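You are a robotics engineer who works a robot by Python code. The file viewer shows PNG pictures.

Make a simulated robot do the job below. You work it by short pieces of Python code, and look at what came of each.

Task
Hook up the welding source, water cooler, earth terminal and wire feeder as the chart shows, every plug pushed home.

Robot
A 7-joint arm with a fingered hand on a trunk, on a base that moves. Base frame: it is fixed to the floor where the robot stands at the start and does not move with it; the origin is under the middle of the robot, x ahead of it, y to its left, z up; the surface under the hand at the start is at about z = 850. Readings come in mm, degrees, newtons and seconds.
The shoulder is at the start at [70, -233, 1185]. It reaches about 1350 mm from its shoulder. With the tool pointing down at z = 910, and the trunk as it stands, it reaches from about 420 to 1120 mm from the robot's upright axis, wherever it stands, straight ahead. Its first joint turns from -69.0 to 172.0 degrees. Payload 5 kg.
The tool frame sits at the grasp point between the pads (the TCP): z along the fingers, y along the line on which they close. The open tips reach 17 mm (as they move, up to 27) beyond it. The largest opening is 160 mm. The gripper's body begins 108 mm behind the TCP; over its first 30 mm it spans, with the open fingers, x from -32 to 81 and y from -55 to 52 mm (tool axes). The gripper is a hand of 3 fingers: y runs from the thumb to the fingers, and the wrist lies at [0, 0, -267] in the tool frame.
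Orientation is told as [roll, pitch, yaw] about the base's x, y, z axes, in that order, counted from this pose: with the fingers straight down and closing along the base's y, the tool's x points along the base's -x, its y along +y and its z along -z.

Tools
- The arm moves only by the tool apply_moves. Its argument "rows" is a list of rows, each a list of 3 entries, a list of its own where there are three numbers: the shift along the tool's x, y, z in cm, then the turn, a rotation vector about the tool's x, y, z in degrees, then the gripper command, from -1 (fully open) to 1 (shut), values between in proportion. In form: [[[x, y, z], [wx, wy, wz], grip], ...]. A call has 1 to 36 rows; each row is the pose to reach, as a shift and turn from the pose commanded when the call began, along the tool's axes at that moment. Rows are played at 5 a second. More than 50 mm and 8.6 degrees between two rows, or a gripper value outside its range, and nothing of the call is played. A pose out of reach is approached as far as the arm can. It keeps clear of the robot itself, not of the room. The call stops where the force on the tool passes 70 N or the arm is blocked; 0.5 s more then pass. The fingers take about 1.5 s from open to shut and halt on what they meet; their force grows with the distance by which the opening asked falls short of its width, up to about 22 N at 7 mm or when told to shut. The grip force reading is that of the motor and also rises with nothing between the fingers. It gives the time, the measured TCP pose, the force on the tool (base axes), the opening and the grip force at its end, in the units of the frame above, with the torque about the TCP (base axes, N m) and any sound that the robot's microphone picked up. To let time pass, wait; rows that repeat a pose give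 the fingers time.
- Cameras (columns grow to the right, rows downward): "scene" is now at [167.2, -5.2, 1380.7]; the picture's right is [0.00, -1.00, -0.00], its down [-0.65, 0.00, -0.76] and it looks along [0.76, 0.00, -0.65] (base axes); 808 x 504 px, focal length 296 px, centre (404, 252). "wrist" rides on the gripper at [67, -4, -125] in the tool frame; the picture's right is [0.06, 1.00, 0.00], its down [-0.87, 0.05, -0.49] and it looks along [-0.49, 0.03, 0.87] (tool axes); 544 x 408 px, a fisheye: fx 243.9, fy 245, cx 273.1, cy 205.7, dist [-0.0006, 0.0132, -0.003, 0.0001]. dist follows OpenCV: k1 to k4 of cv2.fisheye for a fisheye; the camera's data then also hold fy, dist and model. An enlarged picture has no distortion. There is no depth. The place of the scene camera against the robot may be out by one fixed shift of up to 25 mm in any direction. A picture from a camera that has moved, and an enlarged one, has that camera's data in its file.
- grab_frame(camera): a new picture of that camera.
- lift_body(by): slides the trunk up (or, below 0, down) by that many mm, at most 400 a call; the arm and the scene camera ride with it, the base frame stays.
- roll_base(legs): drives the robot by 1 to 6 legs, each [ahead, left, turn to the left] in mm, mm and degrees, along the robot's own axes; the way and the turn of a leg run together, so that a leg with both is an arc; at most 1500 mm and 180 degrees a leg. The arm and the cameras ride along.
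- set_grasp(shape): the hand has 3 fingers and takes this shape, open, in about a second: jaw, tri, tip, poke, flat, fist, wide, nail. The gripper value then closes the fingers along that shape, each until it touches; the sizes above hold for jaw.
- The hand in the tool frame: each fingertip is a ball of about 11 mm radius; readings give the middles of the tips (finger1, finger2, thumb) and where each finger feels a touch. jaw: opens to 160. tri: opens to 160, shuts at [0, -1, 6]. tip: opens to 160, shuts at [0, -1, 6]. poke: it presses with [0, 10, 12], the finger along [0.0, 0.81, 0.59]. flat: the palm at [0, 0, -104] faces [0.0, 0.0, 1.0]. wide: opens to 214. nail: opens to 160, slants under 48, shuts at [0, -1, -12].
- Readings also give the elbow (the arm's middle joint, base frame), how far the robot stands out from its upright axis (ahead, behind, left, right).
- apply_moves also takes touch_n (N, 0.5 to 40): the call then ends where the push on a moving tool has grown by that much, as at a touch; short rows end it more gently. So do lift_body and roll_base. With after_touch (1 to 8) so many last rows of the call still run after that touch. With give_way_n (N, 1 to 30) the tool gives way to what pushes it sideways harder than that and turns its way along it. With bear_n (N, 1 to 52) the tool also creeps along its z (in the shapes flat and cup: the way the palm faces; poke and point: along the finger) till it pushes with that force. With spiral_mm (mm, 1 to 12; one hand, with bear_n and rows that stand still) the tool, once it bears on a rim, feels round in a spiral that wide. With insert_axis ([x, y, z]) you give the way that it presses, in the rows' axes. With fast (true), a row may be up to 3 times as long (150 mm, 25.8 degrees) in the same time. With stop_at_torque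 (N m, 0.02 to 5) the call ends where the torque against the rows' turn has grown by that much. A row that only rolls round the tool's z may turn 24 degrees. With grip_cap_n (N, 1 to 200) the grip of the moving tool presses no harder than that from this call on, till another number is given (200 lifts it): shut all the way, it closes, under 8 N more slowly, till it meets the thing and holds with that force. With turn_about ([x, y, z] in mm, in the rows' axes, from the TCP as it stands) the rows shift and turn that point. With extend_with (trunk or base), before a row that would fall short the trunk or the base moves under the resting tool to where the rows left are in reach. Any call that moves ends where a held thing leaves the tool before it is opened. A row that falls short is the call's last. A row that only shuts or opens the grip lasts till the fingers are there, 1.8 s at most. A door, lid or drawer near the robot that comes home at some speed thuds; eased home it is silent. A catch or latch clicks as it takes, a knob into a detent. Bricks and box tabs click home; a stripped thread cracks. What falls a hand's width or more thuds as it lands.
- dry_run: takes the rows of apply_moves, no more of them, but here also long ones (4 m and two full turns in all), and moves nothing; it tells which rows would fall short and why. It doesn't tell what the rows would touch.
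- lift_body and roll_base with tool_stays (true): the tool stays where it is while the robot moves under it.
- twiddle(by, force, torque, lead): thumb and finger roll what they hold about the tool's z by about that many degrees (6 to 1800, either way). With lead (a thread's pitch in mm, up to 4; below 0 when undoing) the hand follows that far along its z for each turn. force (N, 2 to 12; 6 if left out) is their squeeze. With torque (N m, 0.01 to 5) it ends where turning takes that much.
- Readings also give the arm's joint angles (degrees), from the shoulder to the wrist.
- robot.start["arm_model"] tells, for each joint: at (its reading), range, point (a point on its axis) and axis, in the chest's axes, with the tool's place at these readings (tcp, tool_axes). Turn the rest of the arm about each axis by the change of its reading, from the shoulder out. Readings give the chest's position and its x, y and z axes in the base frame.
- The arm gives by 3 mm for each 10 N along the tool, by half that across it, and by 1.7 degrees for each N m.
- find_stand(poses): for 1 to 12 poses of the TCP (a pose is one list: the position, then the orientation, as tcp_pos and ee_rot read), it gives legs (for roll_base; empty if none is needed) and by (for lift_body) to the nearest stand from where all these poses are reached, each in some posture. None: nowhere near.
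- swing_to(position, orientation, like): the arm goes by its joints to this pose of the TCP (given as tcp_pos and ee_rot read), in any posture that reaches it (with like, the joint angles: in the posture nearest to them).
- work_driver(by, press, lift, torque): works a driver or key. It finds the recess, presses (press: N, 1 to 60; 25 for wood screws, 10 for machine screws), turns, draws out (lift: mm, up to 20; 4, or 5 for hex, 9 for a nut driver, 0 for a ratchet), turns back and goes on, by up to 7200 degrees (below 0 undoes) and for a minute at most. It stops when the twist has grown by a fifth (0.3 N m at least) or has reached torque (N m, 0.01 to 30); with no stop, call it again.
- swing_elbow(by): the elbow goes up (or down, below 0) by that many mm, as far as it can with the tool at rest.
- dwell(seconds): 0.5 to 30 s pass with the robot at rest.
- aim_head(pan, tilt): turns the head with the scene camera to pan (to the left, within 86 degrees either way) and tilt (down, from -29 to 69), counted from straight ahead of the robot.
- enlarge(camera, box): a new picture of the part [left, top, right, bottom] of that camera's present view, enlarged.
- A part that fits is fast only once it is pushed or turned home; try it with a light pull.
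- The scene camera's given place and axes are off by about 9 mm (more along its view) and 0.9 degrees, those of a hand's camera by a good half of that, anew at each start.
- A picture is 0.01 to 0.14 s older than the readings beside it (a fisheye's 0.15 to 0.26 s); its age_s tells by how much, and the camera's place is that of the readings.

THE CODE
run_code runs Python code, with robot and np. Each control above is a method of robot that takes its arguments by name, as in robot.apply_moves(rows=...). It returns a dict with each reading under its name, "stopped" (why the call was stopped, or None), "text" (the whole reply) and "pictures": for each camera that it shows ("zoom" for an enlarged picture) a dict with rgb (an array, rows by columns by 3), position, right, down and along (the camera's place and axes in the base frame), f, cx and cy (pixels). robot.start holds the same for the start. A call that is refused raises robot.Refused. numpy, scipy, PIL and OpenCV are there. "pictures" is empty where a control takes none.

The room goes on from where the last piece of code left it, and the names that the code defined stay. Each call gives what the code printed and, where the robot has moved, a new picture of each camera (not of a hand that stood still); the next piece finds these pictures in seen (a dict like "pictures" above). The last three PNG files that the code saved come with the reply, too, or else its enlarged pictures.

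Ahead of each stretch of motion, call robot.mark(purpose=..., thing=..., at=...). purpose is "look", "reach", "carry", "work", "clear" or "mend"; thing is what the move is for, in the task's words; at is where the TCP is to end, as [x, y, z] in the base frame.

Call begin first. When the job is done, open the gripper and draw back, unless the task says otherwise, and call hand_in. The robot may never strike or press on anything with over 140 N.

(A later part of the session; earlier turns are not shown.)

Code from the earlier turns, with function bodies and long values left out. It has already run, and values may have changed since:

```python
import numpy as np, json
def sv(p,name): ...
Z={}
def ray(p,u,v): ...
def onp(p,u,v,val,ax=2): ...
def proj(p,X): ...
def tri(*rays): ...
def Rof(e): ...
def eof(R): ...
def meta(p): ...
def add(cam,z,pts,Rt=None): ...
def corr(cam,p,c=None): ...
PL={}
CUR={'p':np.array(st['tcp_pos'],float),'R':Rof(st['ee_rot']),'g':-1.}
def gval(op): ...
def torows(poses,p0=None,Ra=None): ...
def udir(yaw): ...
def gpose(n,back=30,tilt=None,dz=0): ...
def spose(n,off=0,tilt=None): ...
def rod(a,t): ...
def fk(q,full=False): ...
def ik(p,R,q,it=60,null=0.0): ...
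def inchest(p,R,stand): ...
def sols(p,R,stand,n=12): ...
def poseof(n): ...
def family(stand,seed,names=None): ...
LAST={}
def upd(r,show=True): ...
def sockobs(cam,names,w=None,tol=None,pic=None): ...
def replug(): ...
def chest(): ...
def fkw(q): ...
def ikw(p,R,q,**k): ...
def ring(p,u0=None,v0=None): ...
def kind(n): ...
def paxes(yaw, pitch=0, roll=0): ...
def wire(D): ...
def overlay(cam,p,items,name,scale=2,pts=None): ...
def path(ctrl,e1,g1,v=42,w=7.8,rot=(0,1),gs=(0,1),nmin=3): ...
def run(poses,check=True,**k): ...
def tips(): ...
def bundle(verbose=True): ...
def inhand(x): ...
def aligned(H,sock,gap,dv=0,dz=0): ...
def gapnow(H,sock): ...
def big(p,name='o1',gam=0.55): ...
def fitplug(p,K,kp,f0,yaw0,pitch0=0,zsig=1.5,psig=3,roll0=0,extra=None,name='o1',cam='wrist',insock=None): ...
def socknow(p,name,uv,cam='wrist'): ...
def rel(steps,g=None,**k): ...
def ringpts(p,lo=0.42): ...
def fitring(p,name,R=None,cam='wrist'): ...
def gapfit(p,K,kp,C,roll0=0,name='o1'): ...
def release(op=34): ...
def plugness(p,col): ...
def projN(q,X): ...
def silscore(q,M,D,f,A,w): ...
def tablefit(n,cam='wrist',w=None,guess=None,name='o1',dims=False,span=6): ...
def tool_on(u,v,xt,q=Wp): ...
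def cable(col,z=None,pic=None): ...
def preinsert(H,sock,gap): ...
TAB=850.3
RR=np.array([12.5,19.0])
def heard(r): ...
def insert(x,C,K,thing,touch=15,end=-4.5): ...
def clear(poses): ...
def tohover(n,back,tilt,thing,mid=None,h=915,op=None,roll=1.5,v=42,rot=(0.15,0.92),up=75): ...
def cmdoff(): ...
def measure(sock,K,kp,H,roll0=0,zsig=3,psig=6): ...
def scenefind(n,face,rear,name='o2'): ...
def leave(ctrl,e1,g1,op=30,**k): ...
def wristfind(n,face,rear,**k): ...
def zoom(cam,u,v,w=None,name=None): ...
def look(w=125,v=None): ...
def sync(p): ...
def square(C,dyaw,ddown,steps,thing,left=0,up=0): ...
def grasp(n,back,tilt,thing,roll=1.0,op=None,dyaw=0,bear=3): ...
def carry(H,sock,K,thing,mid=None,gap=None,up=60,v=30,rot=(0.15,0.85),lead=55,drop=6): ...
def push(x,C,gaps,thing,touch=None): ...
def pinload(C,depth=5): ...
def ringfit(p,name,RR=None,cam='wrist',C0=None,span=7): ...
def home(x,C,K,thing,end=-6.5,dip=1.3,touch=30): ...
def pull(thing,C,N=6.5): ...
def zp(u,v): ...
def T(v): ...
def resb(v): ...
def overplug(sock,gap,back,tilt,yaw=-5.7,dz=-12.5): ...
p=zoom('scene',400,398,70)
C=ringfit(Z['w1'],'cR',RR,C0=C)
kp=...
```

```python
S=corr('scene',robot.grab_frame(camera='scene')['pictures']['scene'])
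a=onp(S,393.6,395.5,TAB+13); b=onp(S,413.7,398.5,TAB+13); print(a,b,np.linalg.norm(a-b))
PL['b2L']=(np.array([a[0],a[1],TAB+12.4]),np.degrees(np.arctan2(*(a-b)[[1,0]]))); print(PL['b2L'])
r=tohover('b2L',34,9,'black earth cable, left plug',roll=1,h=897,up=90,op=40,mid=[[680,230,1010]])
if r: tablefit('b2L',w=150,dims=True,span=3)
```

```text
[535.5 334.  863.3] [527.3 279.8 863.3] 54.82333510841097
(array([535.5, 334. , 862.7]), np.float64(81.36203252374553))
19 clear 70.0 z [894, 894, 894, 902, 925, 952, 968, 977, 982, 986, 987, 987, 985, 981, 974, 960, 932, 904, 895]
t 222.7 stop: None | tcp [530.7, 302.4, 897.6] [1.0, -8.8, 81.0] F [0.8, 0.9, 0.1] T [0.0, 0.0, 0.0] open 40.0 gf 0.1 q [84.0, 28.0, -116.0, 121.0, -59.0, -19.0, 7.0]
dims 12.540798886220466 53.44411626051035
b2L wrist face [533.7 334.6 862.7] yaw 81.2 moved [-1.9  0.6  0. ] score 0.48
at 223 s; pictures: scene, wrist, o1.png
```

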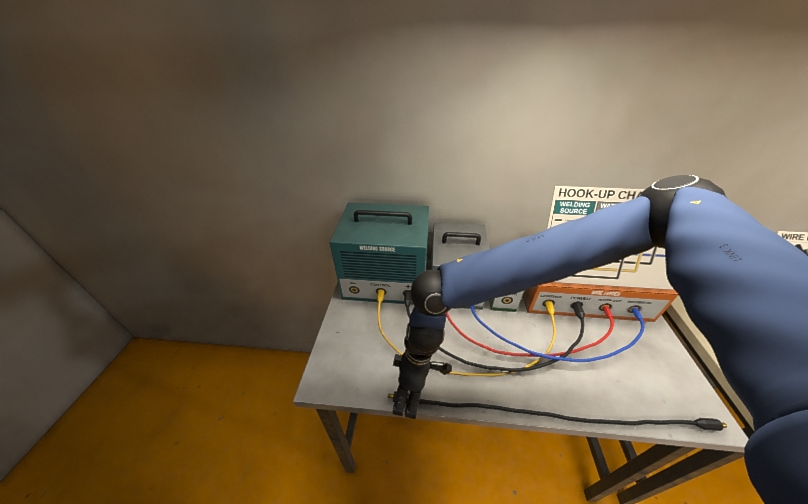

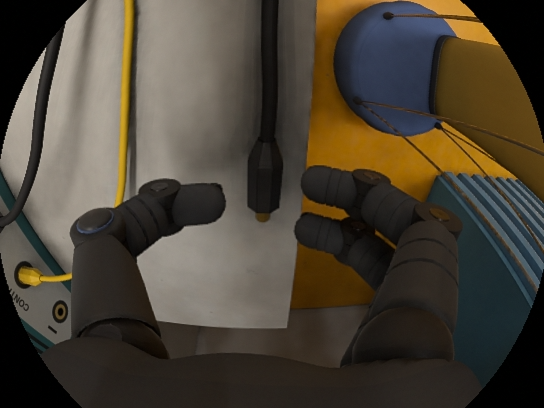

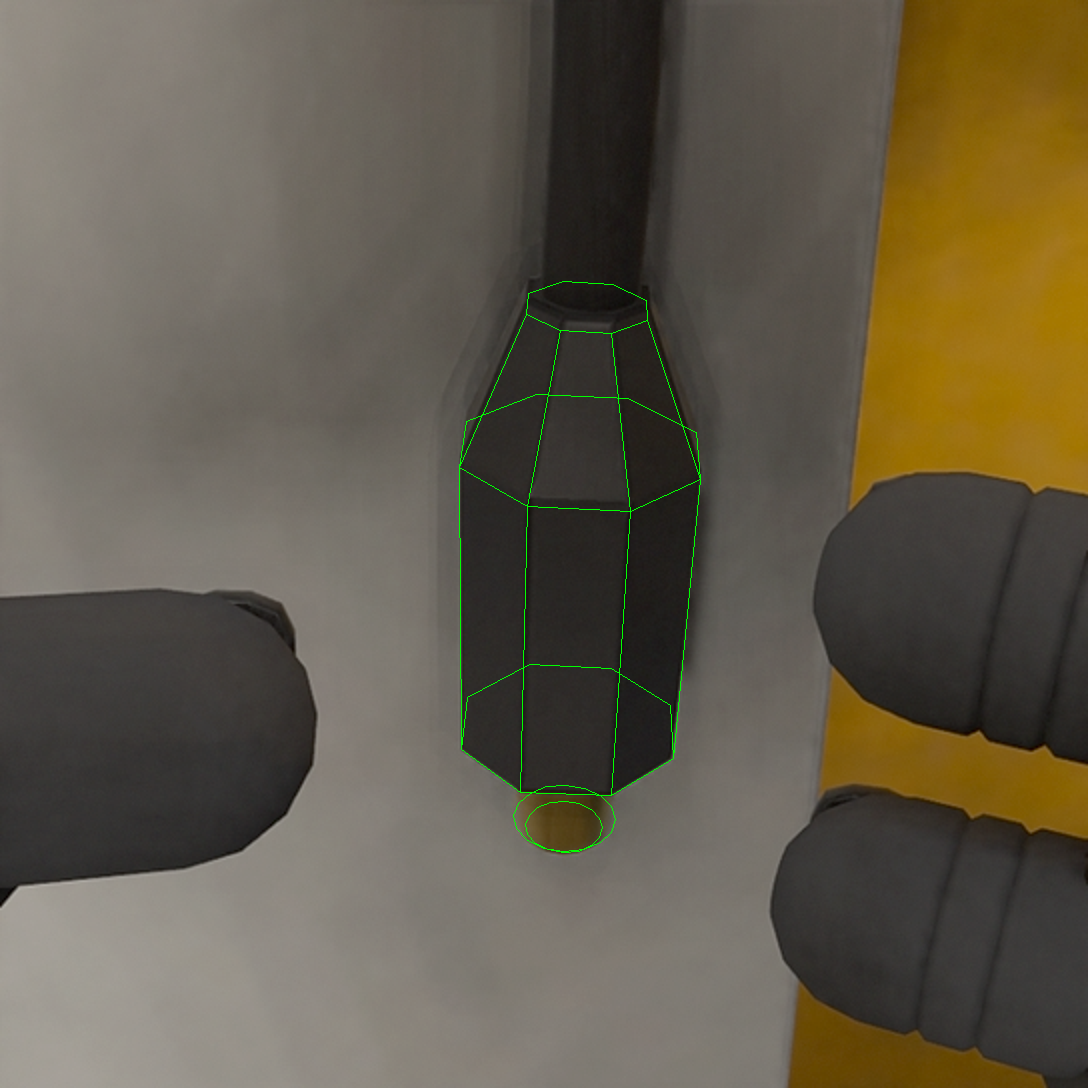

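```python
r=grasp('b2L',33,9,'black earth cable, left plug',roll=1.0,op=32,dyaw=0)
```

```text
picture pose minus reading [ 0.3 -0.7 -0.1] [-0. -0.  0.]
t 224.4 stop: None | tcp [527.5, 301.4, 852.2] [1.0, -8.8, 81.0] F [0.1, -0.1, 0.9] T [0.02, 0.04, 0.02] open 31.1 gf 0.1 q [80.0, 27.0, -117.0, 118.0, -56.0, -22.0, 4.0]
b2L wrist face [533.2 333.5 862.7] yaw 81.8 moved [-0.5 -1.1  0. ] score 0.47
  picture pose minus reading [ 0.7 -0.1 -1. ] [0.1 0.1 0. ]
  left to shift: ahead -0.4 side 0.4
t 226.7 stop: None | tcp [527.3, 301.2, 851.6] [1.2, -8.7, 80.9] F [-0.4, -0.1, 1.0] T [-0.04, 0.03, 0.0] open 19.5 gf 15.6 q [80.0, 27.0, -117.0, 118.0, -56.0, -22.0, 4.0]
  tips [[15.3, 14.9, -12.7], [-15.3, 20.0, -12.4], [0.0, -23.2, -13.7]] touch [[13.9, 8.0, -10.7], [-16.0, 12.0, -13.4], [0.5, -14.7, -14.5]]
  picture pose minus reading [-0.3 -0.  -1.1] [-0.1 -0.   0.1]
at 227 s; pictures: scene, wrist, o1.png
```

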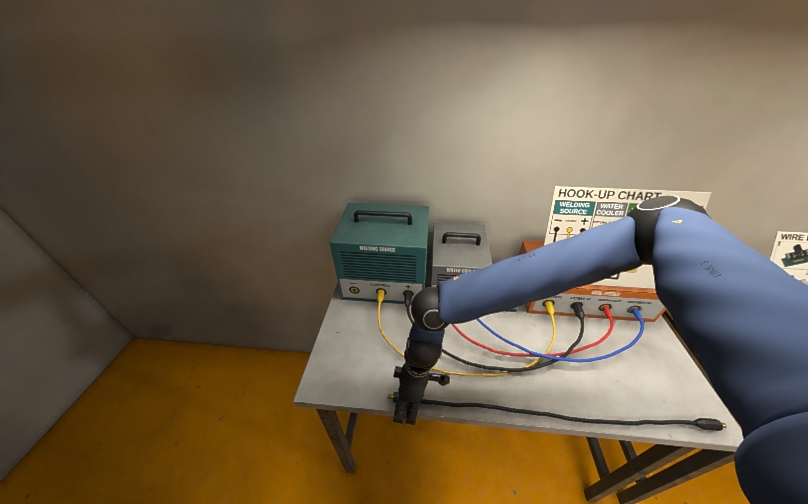

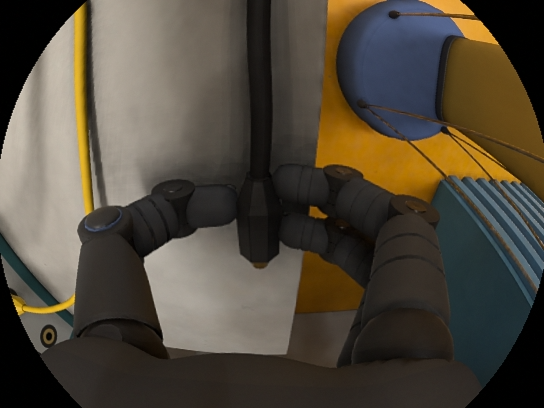

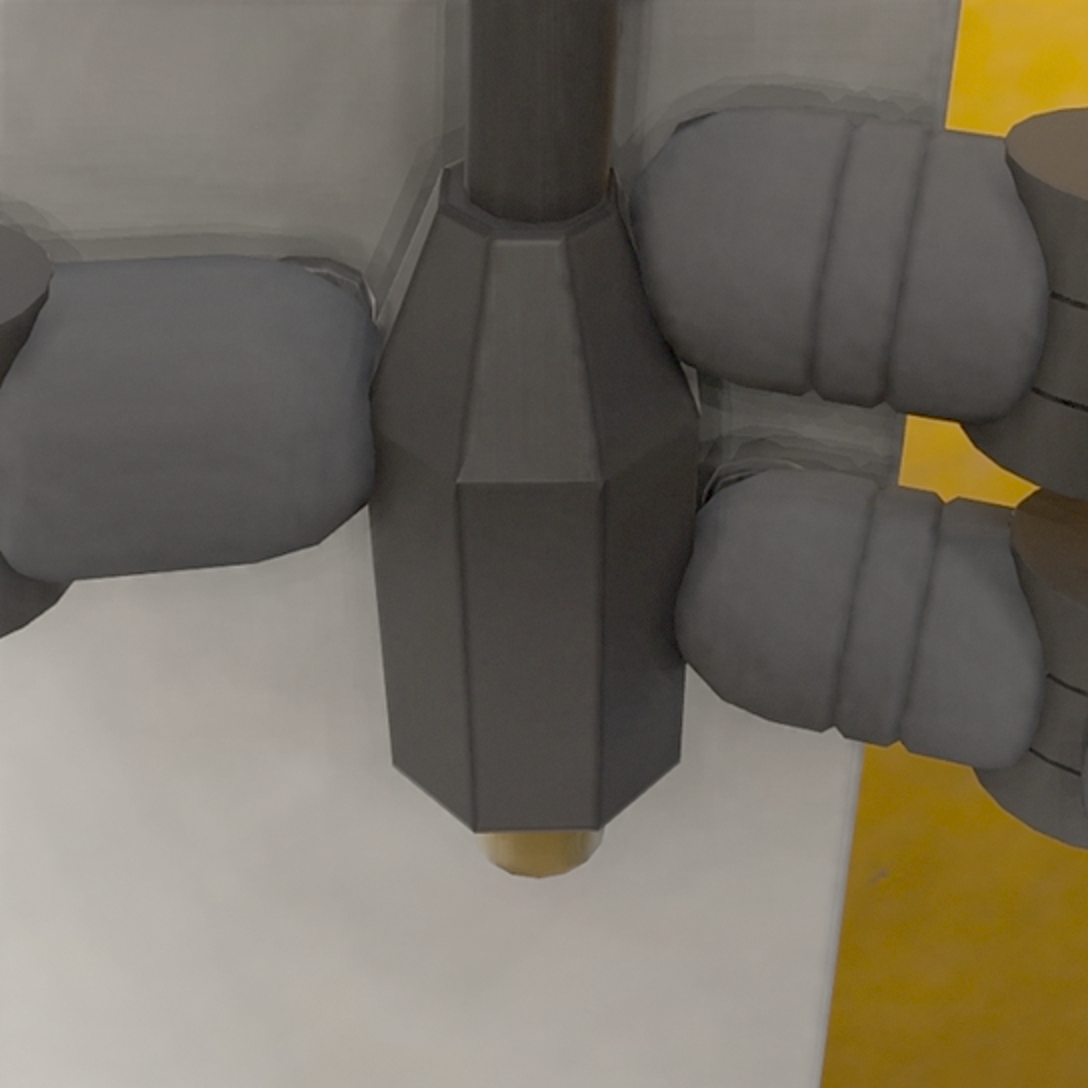

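```python
kp={(0,3):(392,764),(0,2):(474,833),(0,1):(600,831),(0,0):(680,761),(1,3):(371,432),(1,2):(458,482),(1,1):(602,482),(1,0):(698,428),(2,2):(488,238),(2,1):(566,238),'tip':(539,878)}
x=fitplug(Z['w1'],'blk',kp,PL['b2L'][0],PL['b2L'][1],zsig=2,psig=2,name=None); H=inhand(x); print(H)
r=carry(H,'sM','blk','black earth cable, left plug to source minus',mid=[[560,440,980],[660,540,970]],up=60,drop=20,lead=55,rot=(0.2,0.88),gap=25,v=30)
```

```text
fit face [531.5 335.7 861.6] yaw,pitch,roll [83.2  0.8 -1.4] cost 12.0
(array([-36.1,   1.1,  -5.7]), array([-1. ,  0. ,  0.1]))
19 clear 31.5 ee [ 1.1 -8.7 -7.9] path [[527, 302, 857], [537, 329, 896], [559, 375, 926], [589, 415, 941], [619, 445, 947], [652, 469, 946], [691, 485, 940], [740, 494, 926], [795, 490, 906], [820, 487, 899]]
t 230.8 stop: None | tcp [819.9, 488.4, 901.8] [1.6, -8.6, -8.2] F [-0.8, 1.7, 0.3] T [-0.02, -0.03, -0.32] open 14.8 gf 22.0 q [82.0, 2.0, -107.0, 74.0, -69.0, -11.0, 80.0]
  tips [[14.9, 14.6, -10.2], [-14.8, 19.0, -12.3], [-0.7, -23.3, -12.6]] touch [[13.1, 7.9, -11.2], [-14.8, 11.5, -13.3], [-0.1, -14.1, -13.0]] []
  picture pose minus reading [-1.  -0.6  0.5] [-0.3  0.   0.1]
at 231 s; pictures: scene, wrist, o1.png
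```

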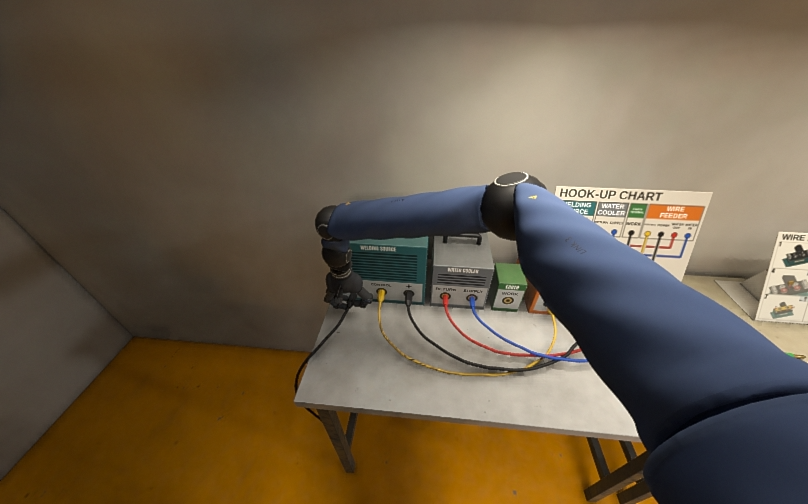

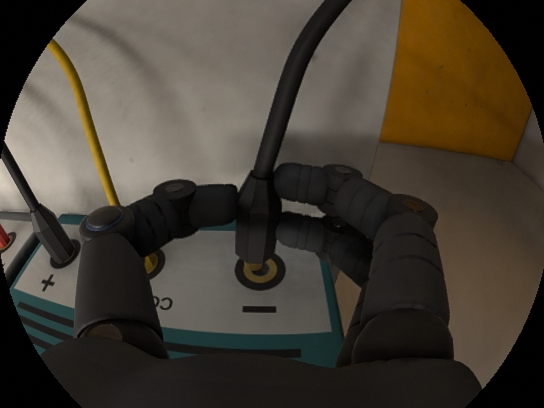

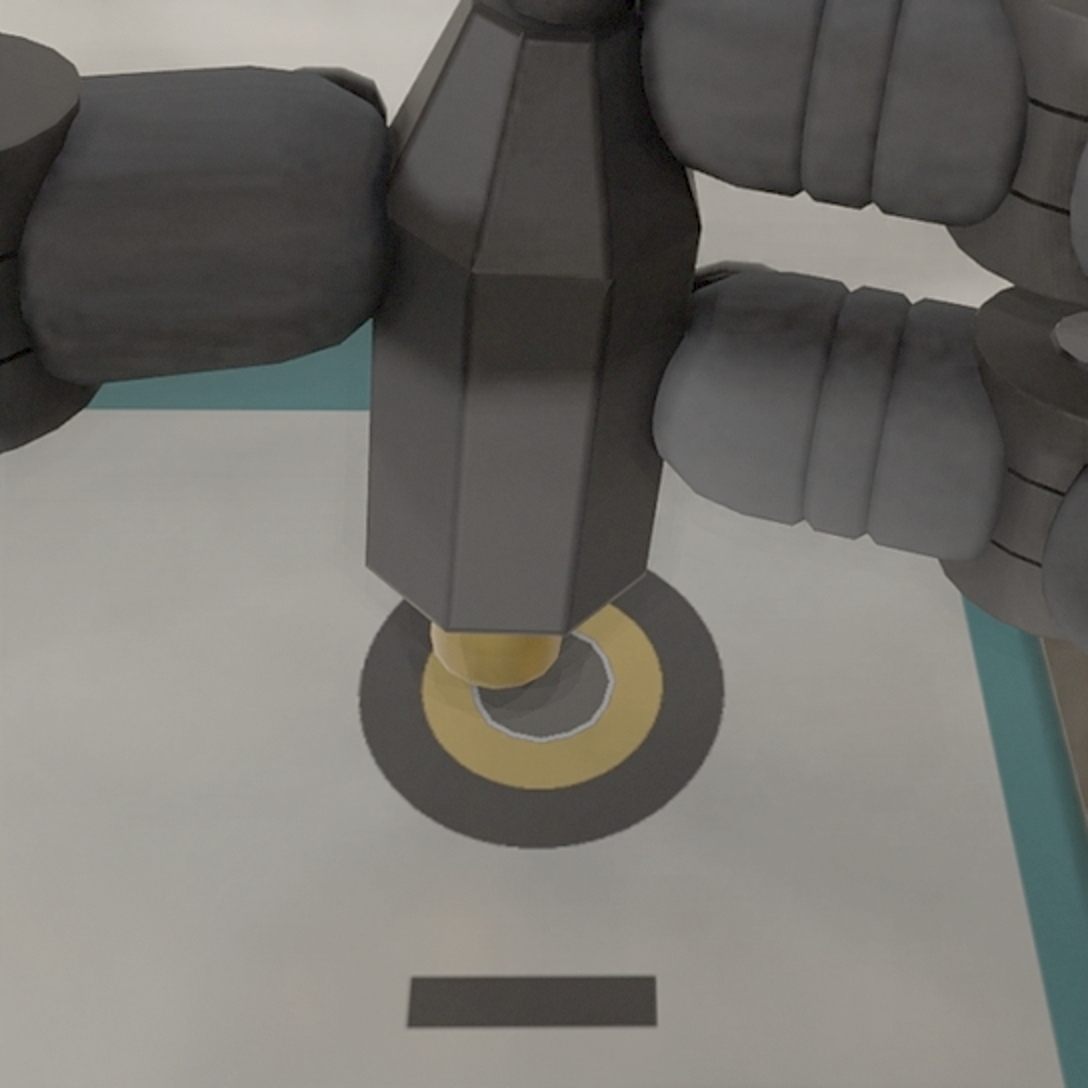

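```python
print(LAST['text'][:400])
import time; time.sleep(2.5)
p=zoom('scene',320,400,260); big(p,'o1')
p=zoom('wrist',350,70,200); big(p,'o2')
```

```text
clock: 230.8
tcp_pos: [819.9, 488.4, 901.8]
ee_rot: [1.6, -8.6, -8.2]
ft_force: [-0.8, 1.7, 0.3]
wrist_torque: [-0.02, -0.03, -0.32]
opening: 14.8
gripper_force: 22.0
shape: nail
fingertips: [[14.9, 14.6, -10.2], [-14.8, 19.0, -12.3], [-0.7, -23.3, -12.6]]
touch: [[13.1, 7.9, -11.2], [-14.8, 11.5, -13.3], [-0.1, -14.1, -13.0]]
joint angles: [82.4, 1.8, -106.9, 73.6, -68.6, -11.3, 80.5]
elbow: [626
at 235 s; pictures: o1.png, o2.png
```

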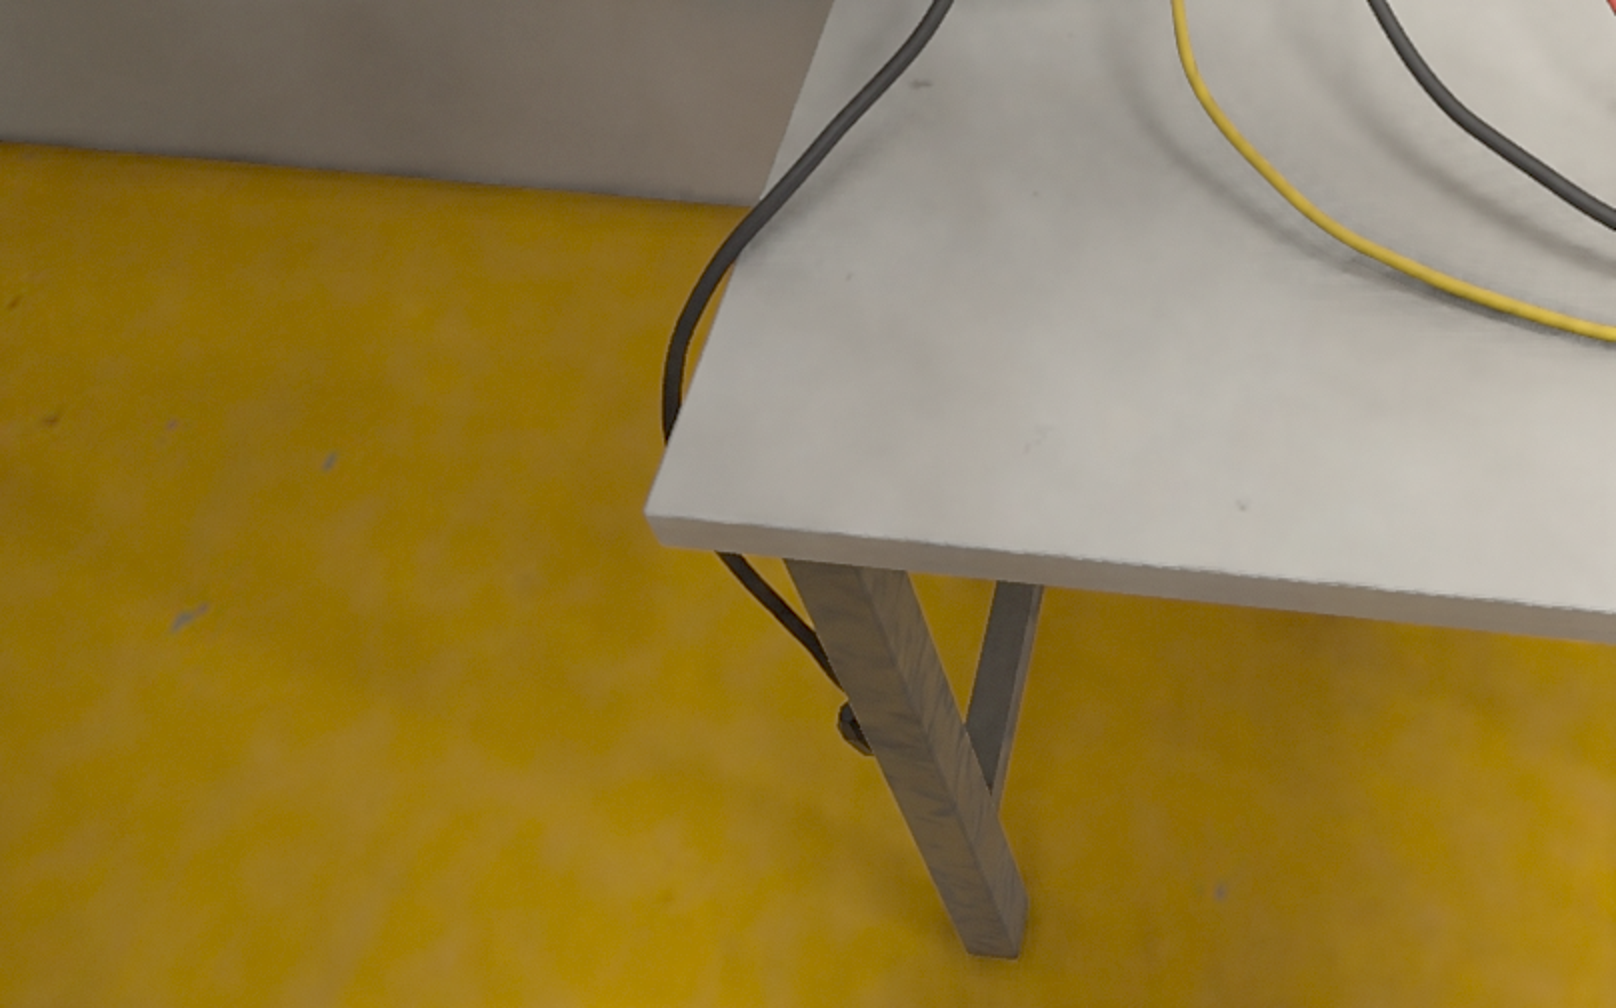

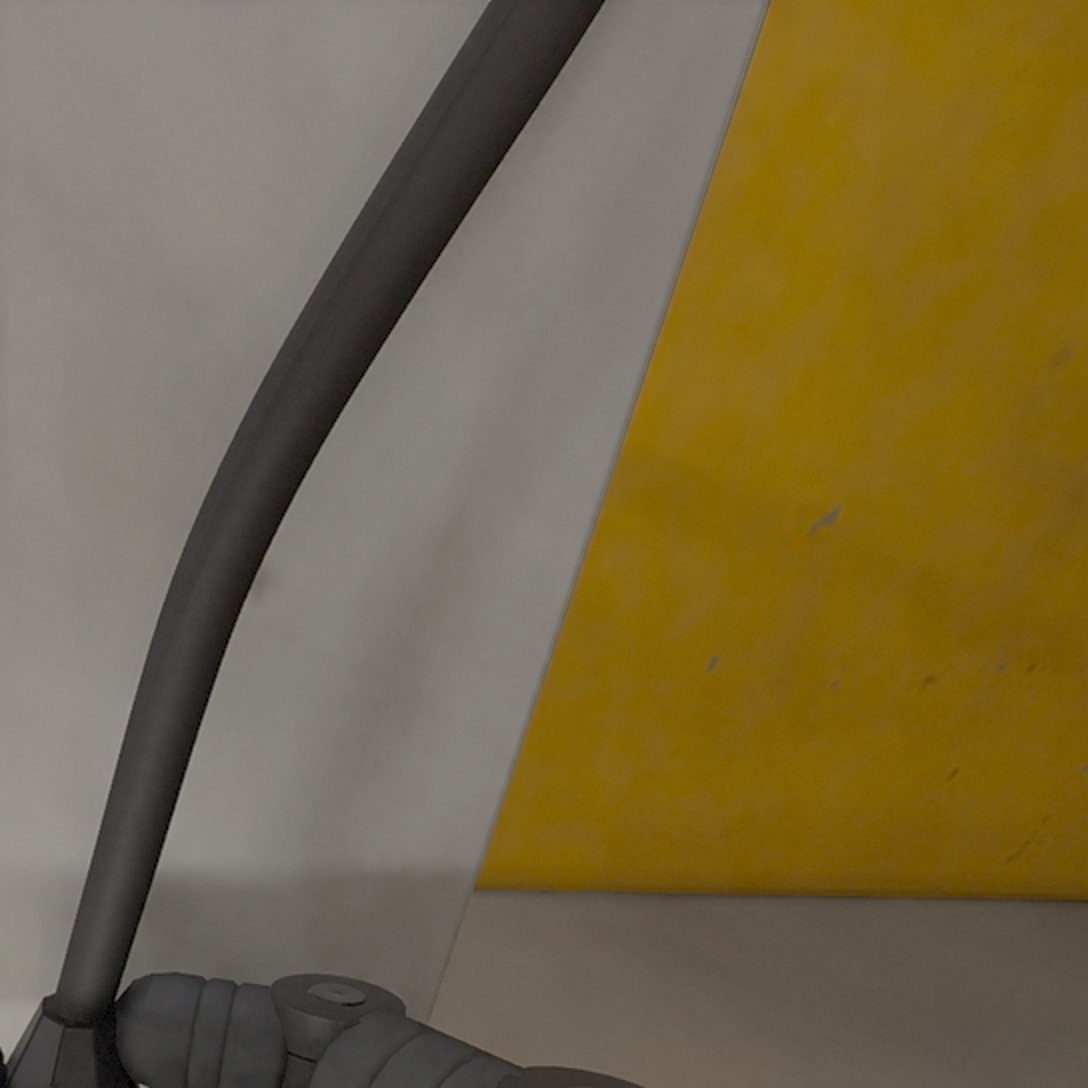

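```python
S=corr('scene',robot.grab_frame(camera='scene')['pictures']['scene'])
def zq(u,v,cu=320,cv=400,w=260): return (cu-w/2+u/1616*w, cv-w*504/808/2+v/1008*w*504/808)
FL=onp(S,*zq(645,512),TAB); BL=onp(S,*zq(833,0),TAB); FR=onp(S,*zq(1616,610),TAB); XC=onp(S,*zq(738,245),TAB+5)
print('FL',FL,'left edge',BL,'front',FR,'crossing',XC)
P=path([[765,478,965],[690,330,1030],[665,80,1015],[655,-90,1000]],[1,-8.7,-72],1.0,v=30,rot=(0.04,0.5))
print(len(P),clear(P),[p.round().astype(int).tolist() for p,_,_ in P[::2]])
robot.mark(purpose='mend',thing='black earth cable: haul its hanging plug back onto the table',at=[655,-90,1000])
r=run(P); print(r['fingertips'],r.get('touch'),heard(r))
p=zoom('scene',380,350,260); big(p,'o1')
```

```text
FL [528.1 608.2 850.3] left edge [802.6 581.9 850.3] front [486.2 187.6 850.3] crossing [652.5 596.7 855.3]
24 36.9 [[815, 487, 907], [785, 464, 939], [756, 420, 966], [734, 369, 984], [716, 315, 996], [701, 258, 1004], [689, 201, 1009], [679, 142, 1011], [670, 84, 1010], [664, 25, 1008], [659, -34, 1005], [655, -83, 1001]]
t 242.4 stop: None | tcp [660.9, -91.0, 996.2] [1.1, -8.5, -71.7] F [-0.1, 0.2, -1.0] T [-0.05, 0.0, -0.07] open 14.6 gf 21.8 q [102.0, 55.0, -125.0, 115.0, -70.0, -11.0, 130.0]
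[[15.7, 16.0, -9.9], [-14.8, 17.5, -13.4], [-0.4, -22.7, -12.9]] [[13.1, 7.7, -11.2], [-14.9, 10.3, -13.0], [-1.2, -12.5, -13.4]] []
at 243 s; pictures: scene, wrist, o1.png
```

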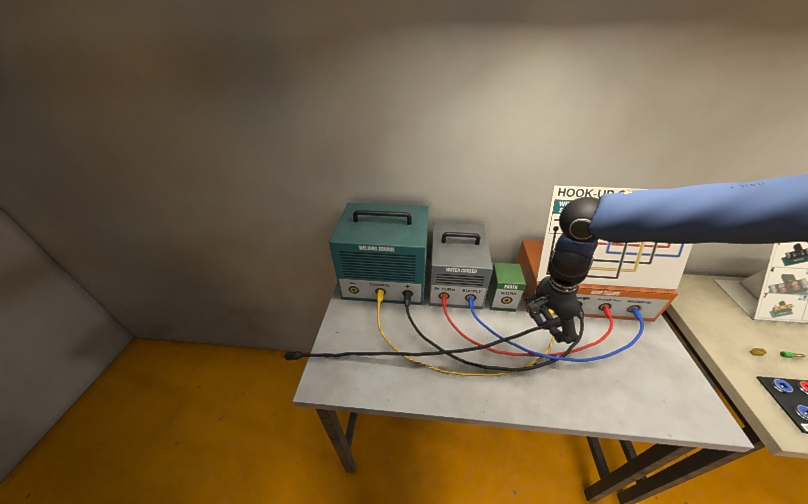

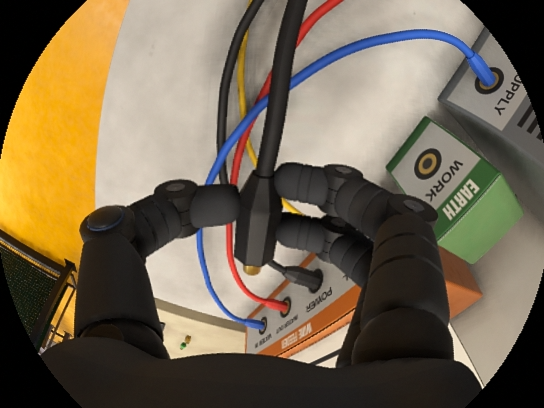

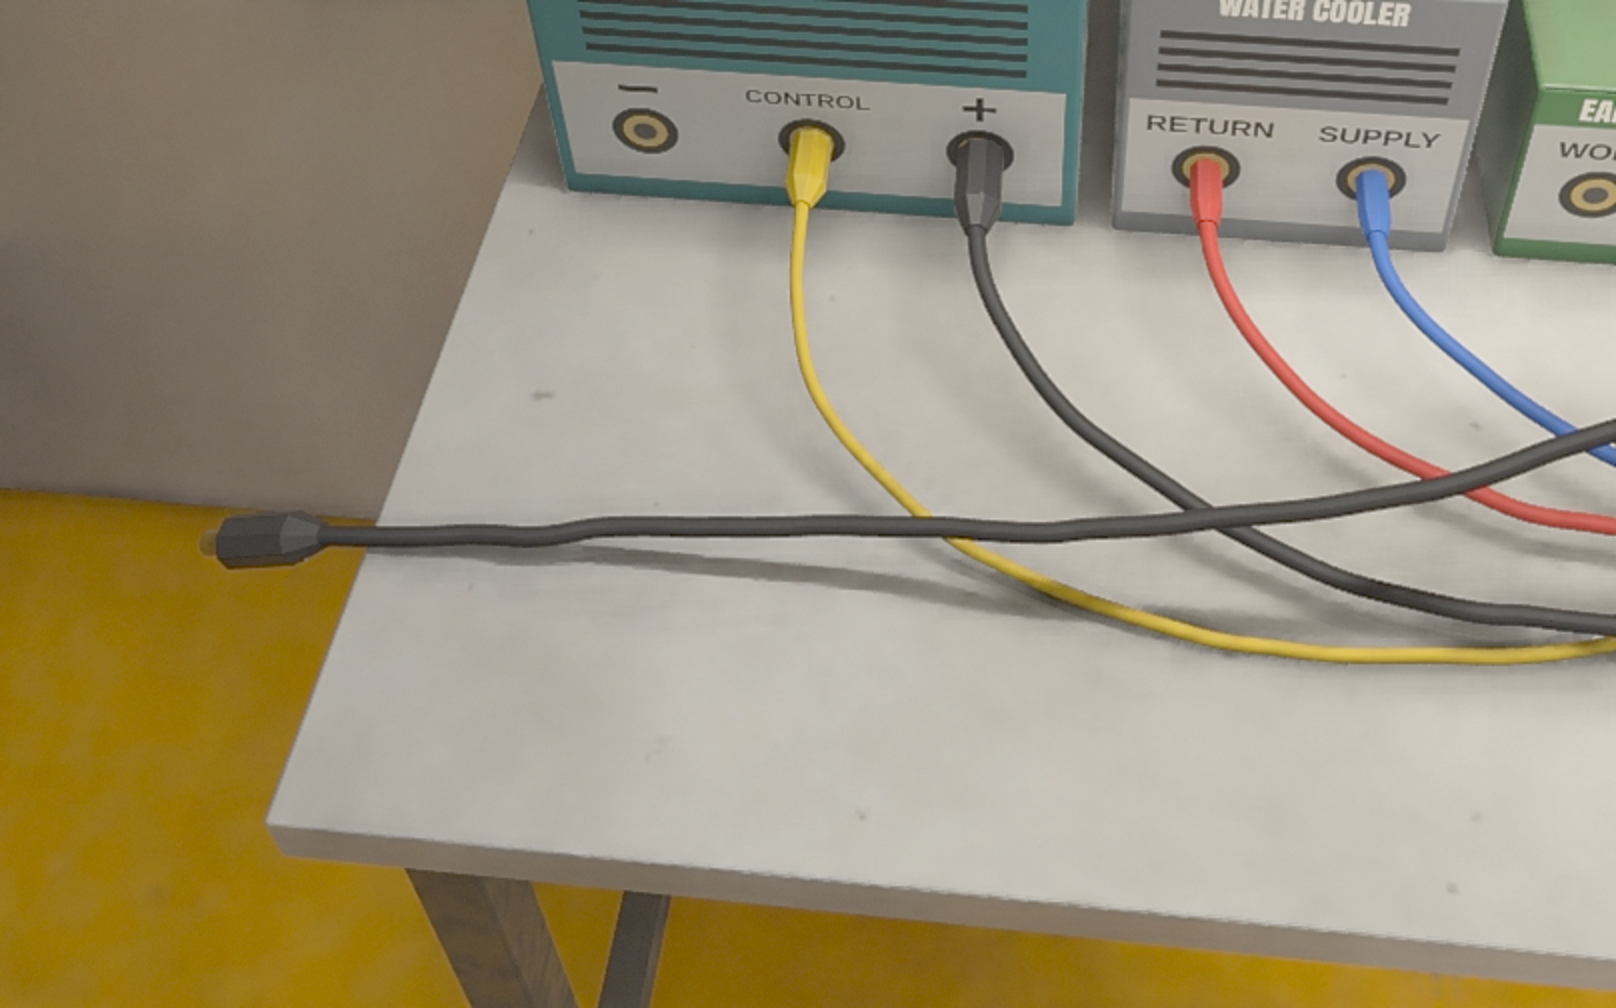

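```python
P=path([[664,-130,992],[682,-168,978]],[1,-8.7,-48],1.0,v=16,rot=(0,1))
print(len(P),clear(P))
robot.mark(purpose='mend',thing='black earth cable: haul its free plug onto the table',at=[682,-168,978])
r=run(P); print(r['fingertips'],r.get('touch'),heard(r))
p=zoom('scene',380,350,260); big(p,'o1')
```

```text
8 72.8
t 244.7 stop: None | tcp [680.7, -155.3, 979.2] [1.2, -8.9, -47.9] F [0.1, 38.2, -9.0] T [-0.3, -0.09, -0.43] open 28.4 gf 22.0 q [101.0, 62.0, -124.0, 111.0, -65.0, -13.0, 94.0]
[[15.1, 33.9, -4.2], [-14.8, 19.8, -11.1], [-0.4, -19.0, -13.8]] [[15.8, 26.8, -5.0], [-10.8, 14.3, -12.2], [-5.0, -10.5, -10.6]] []
at 245 s; pictures: scene, wrist, o1.png
```

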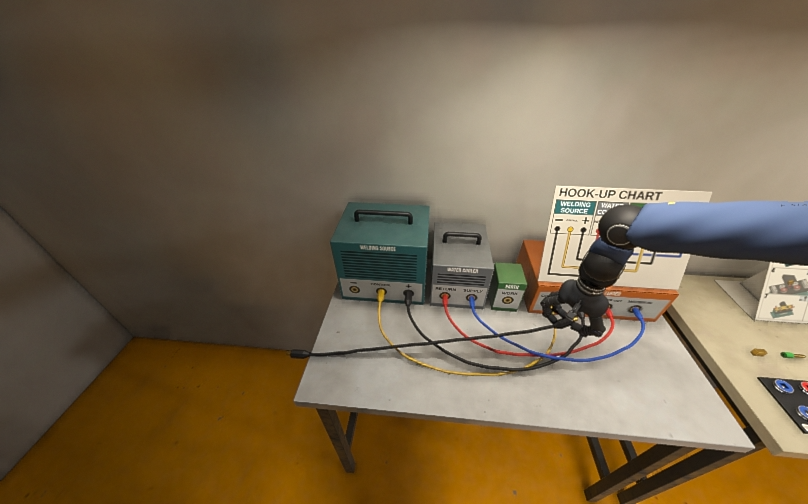

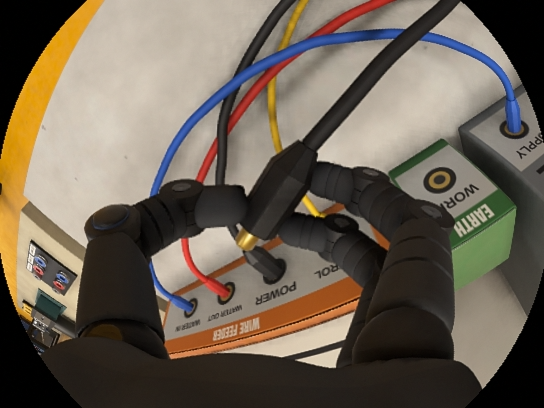

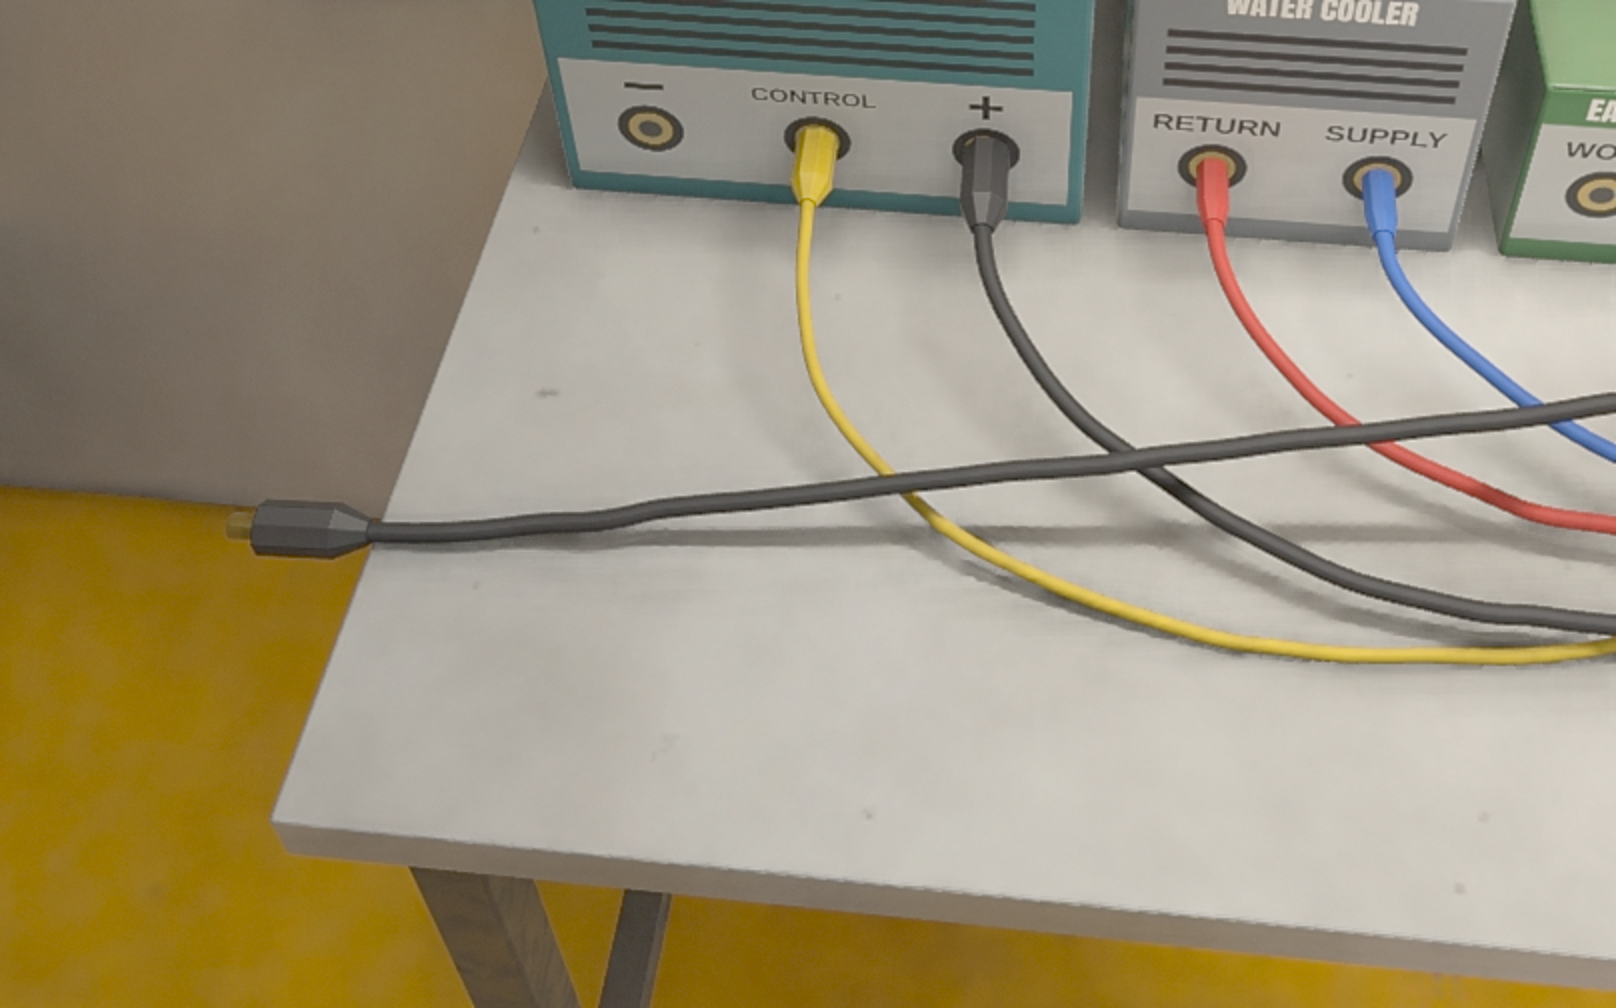

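```python
p=zoom('wrist',275,200,170); Z['w1']=p; big(p,'o1'); sync(p)
print(CUR['p'],eof(CUR['R']),cmdoff())
```

```text
picture pose minus reading [ -2.1 -13.   -1.2] [-0.2  0.1  0.2]
[ 678.6 -168.3  978. ] [  1.   -8.8 -47.7] [-2.4 -2.8  2.2]
at 248 s; pictures: scene, wrist, o1.png
```

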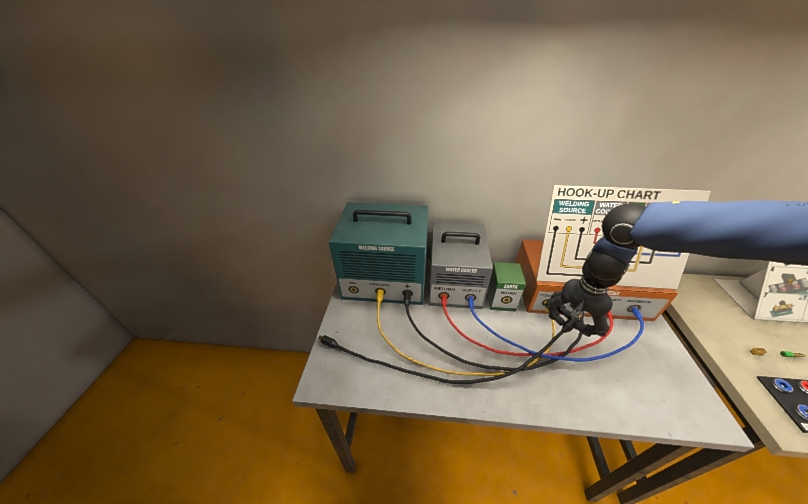

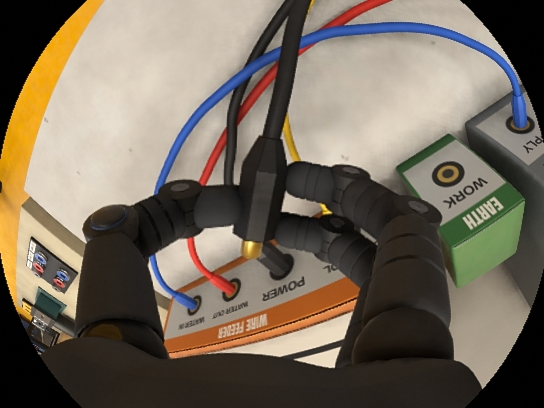

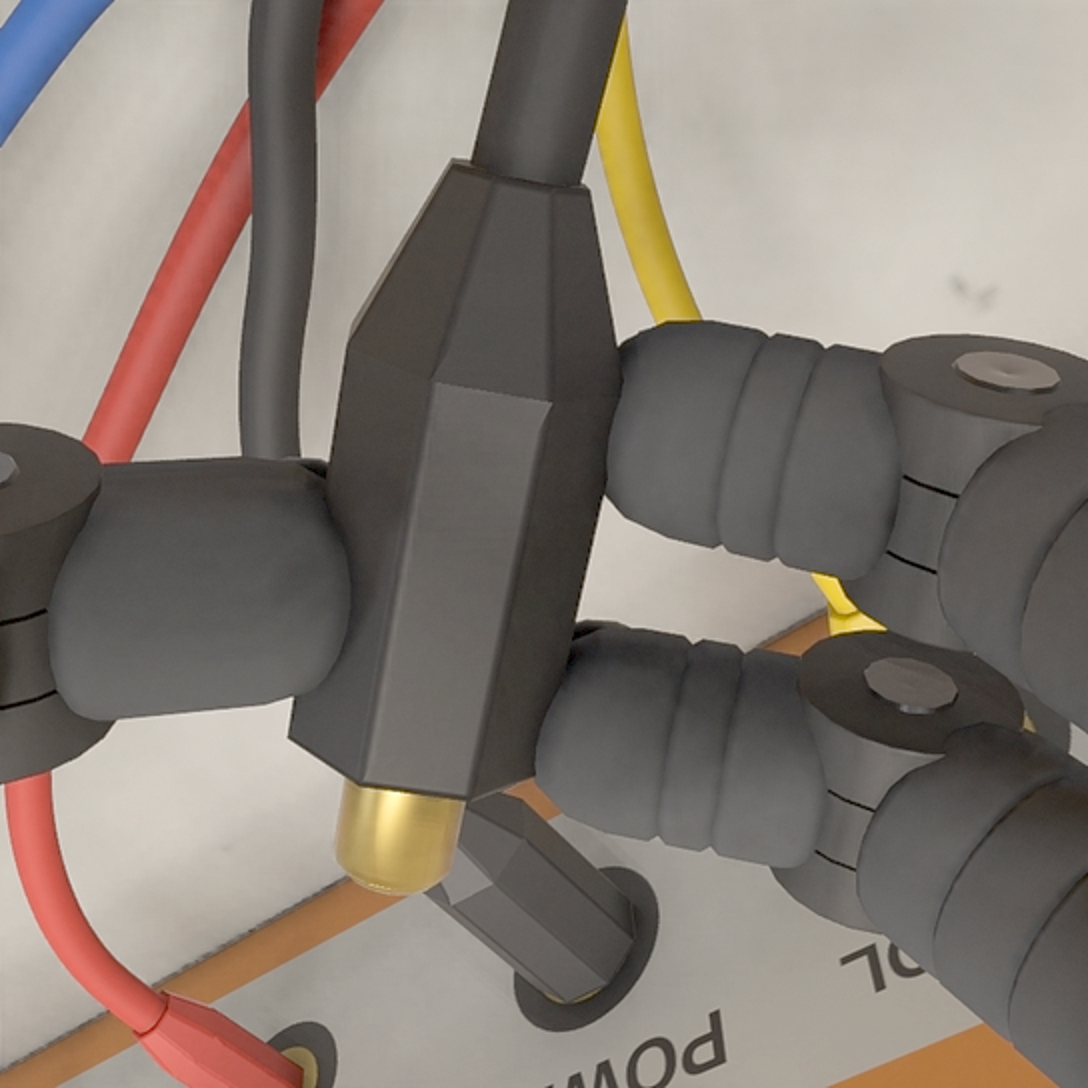

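```python
kp={(0,3):(289,736),(0,2):(364,786),(0,1):(471,800),(1,3):(347,350),(1,2):(434,383),(1,1):(552,402),(2,2):(494,175),(2,1):(551,186),(2,3):(453,161),(2,0):(587,188),'tip':(392,893)}
x=fitplug(Z['w1'],'blk',kp,CUR['p']+CUR['R']@np.array([-16,0,-12]),-56,pitch0=20,zsig=8,psig=30,name='o1'); H=inhand(x); print(H, np.degrees(np.arcsin(H[1])))
p=zoom('scene',490,370,400); big(p,'o2'); S=corr('scene',p)
```

```text
fit face [ 685.7 -180.7  993.8] yaw,pitch,roll [-55.8  16.9  -1.4] cost 2.0
(array([-16.3,  -2.9, -13.6]), array([-1. , -0.1, -0.1])) [-78.7  -7.6  -8.2]
at 249 s; pictures: o1.png, o2.png
```

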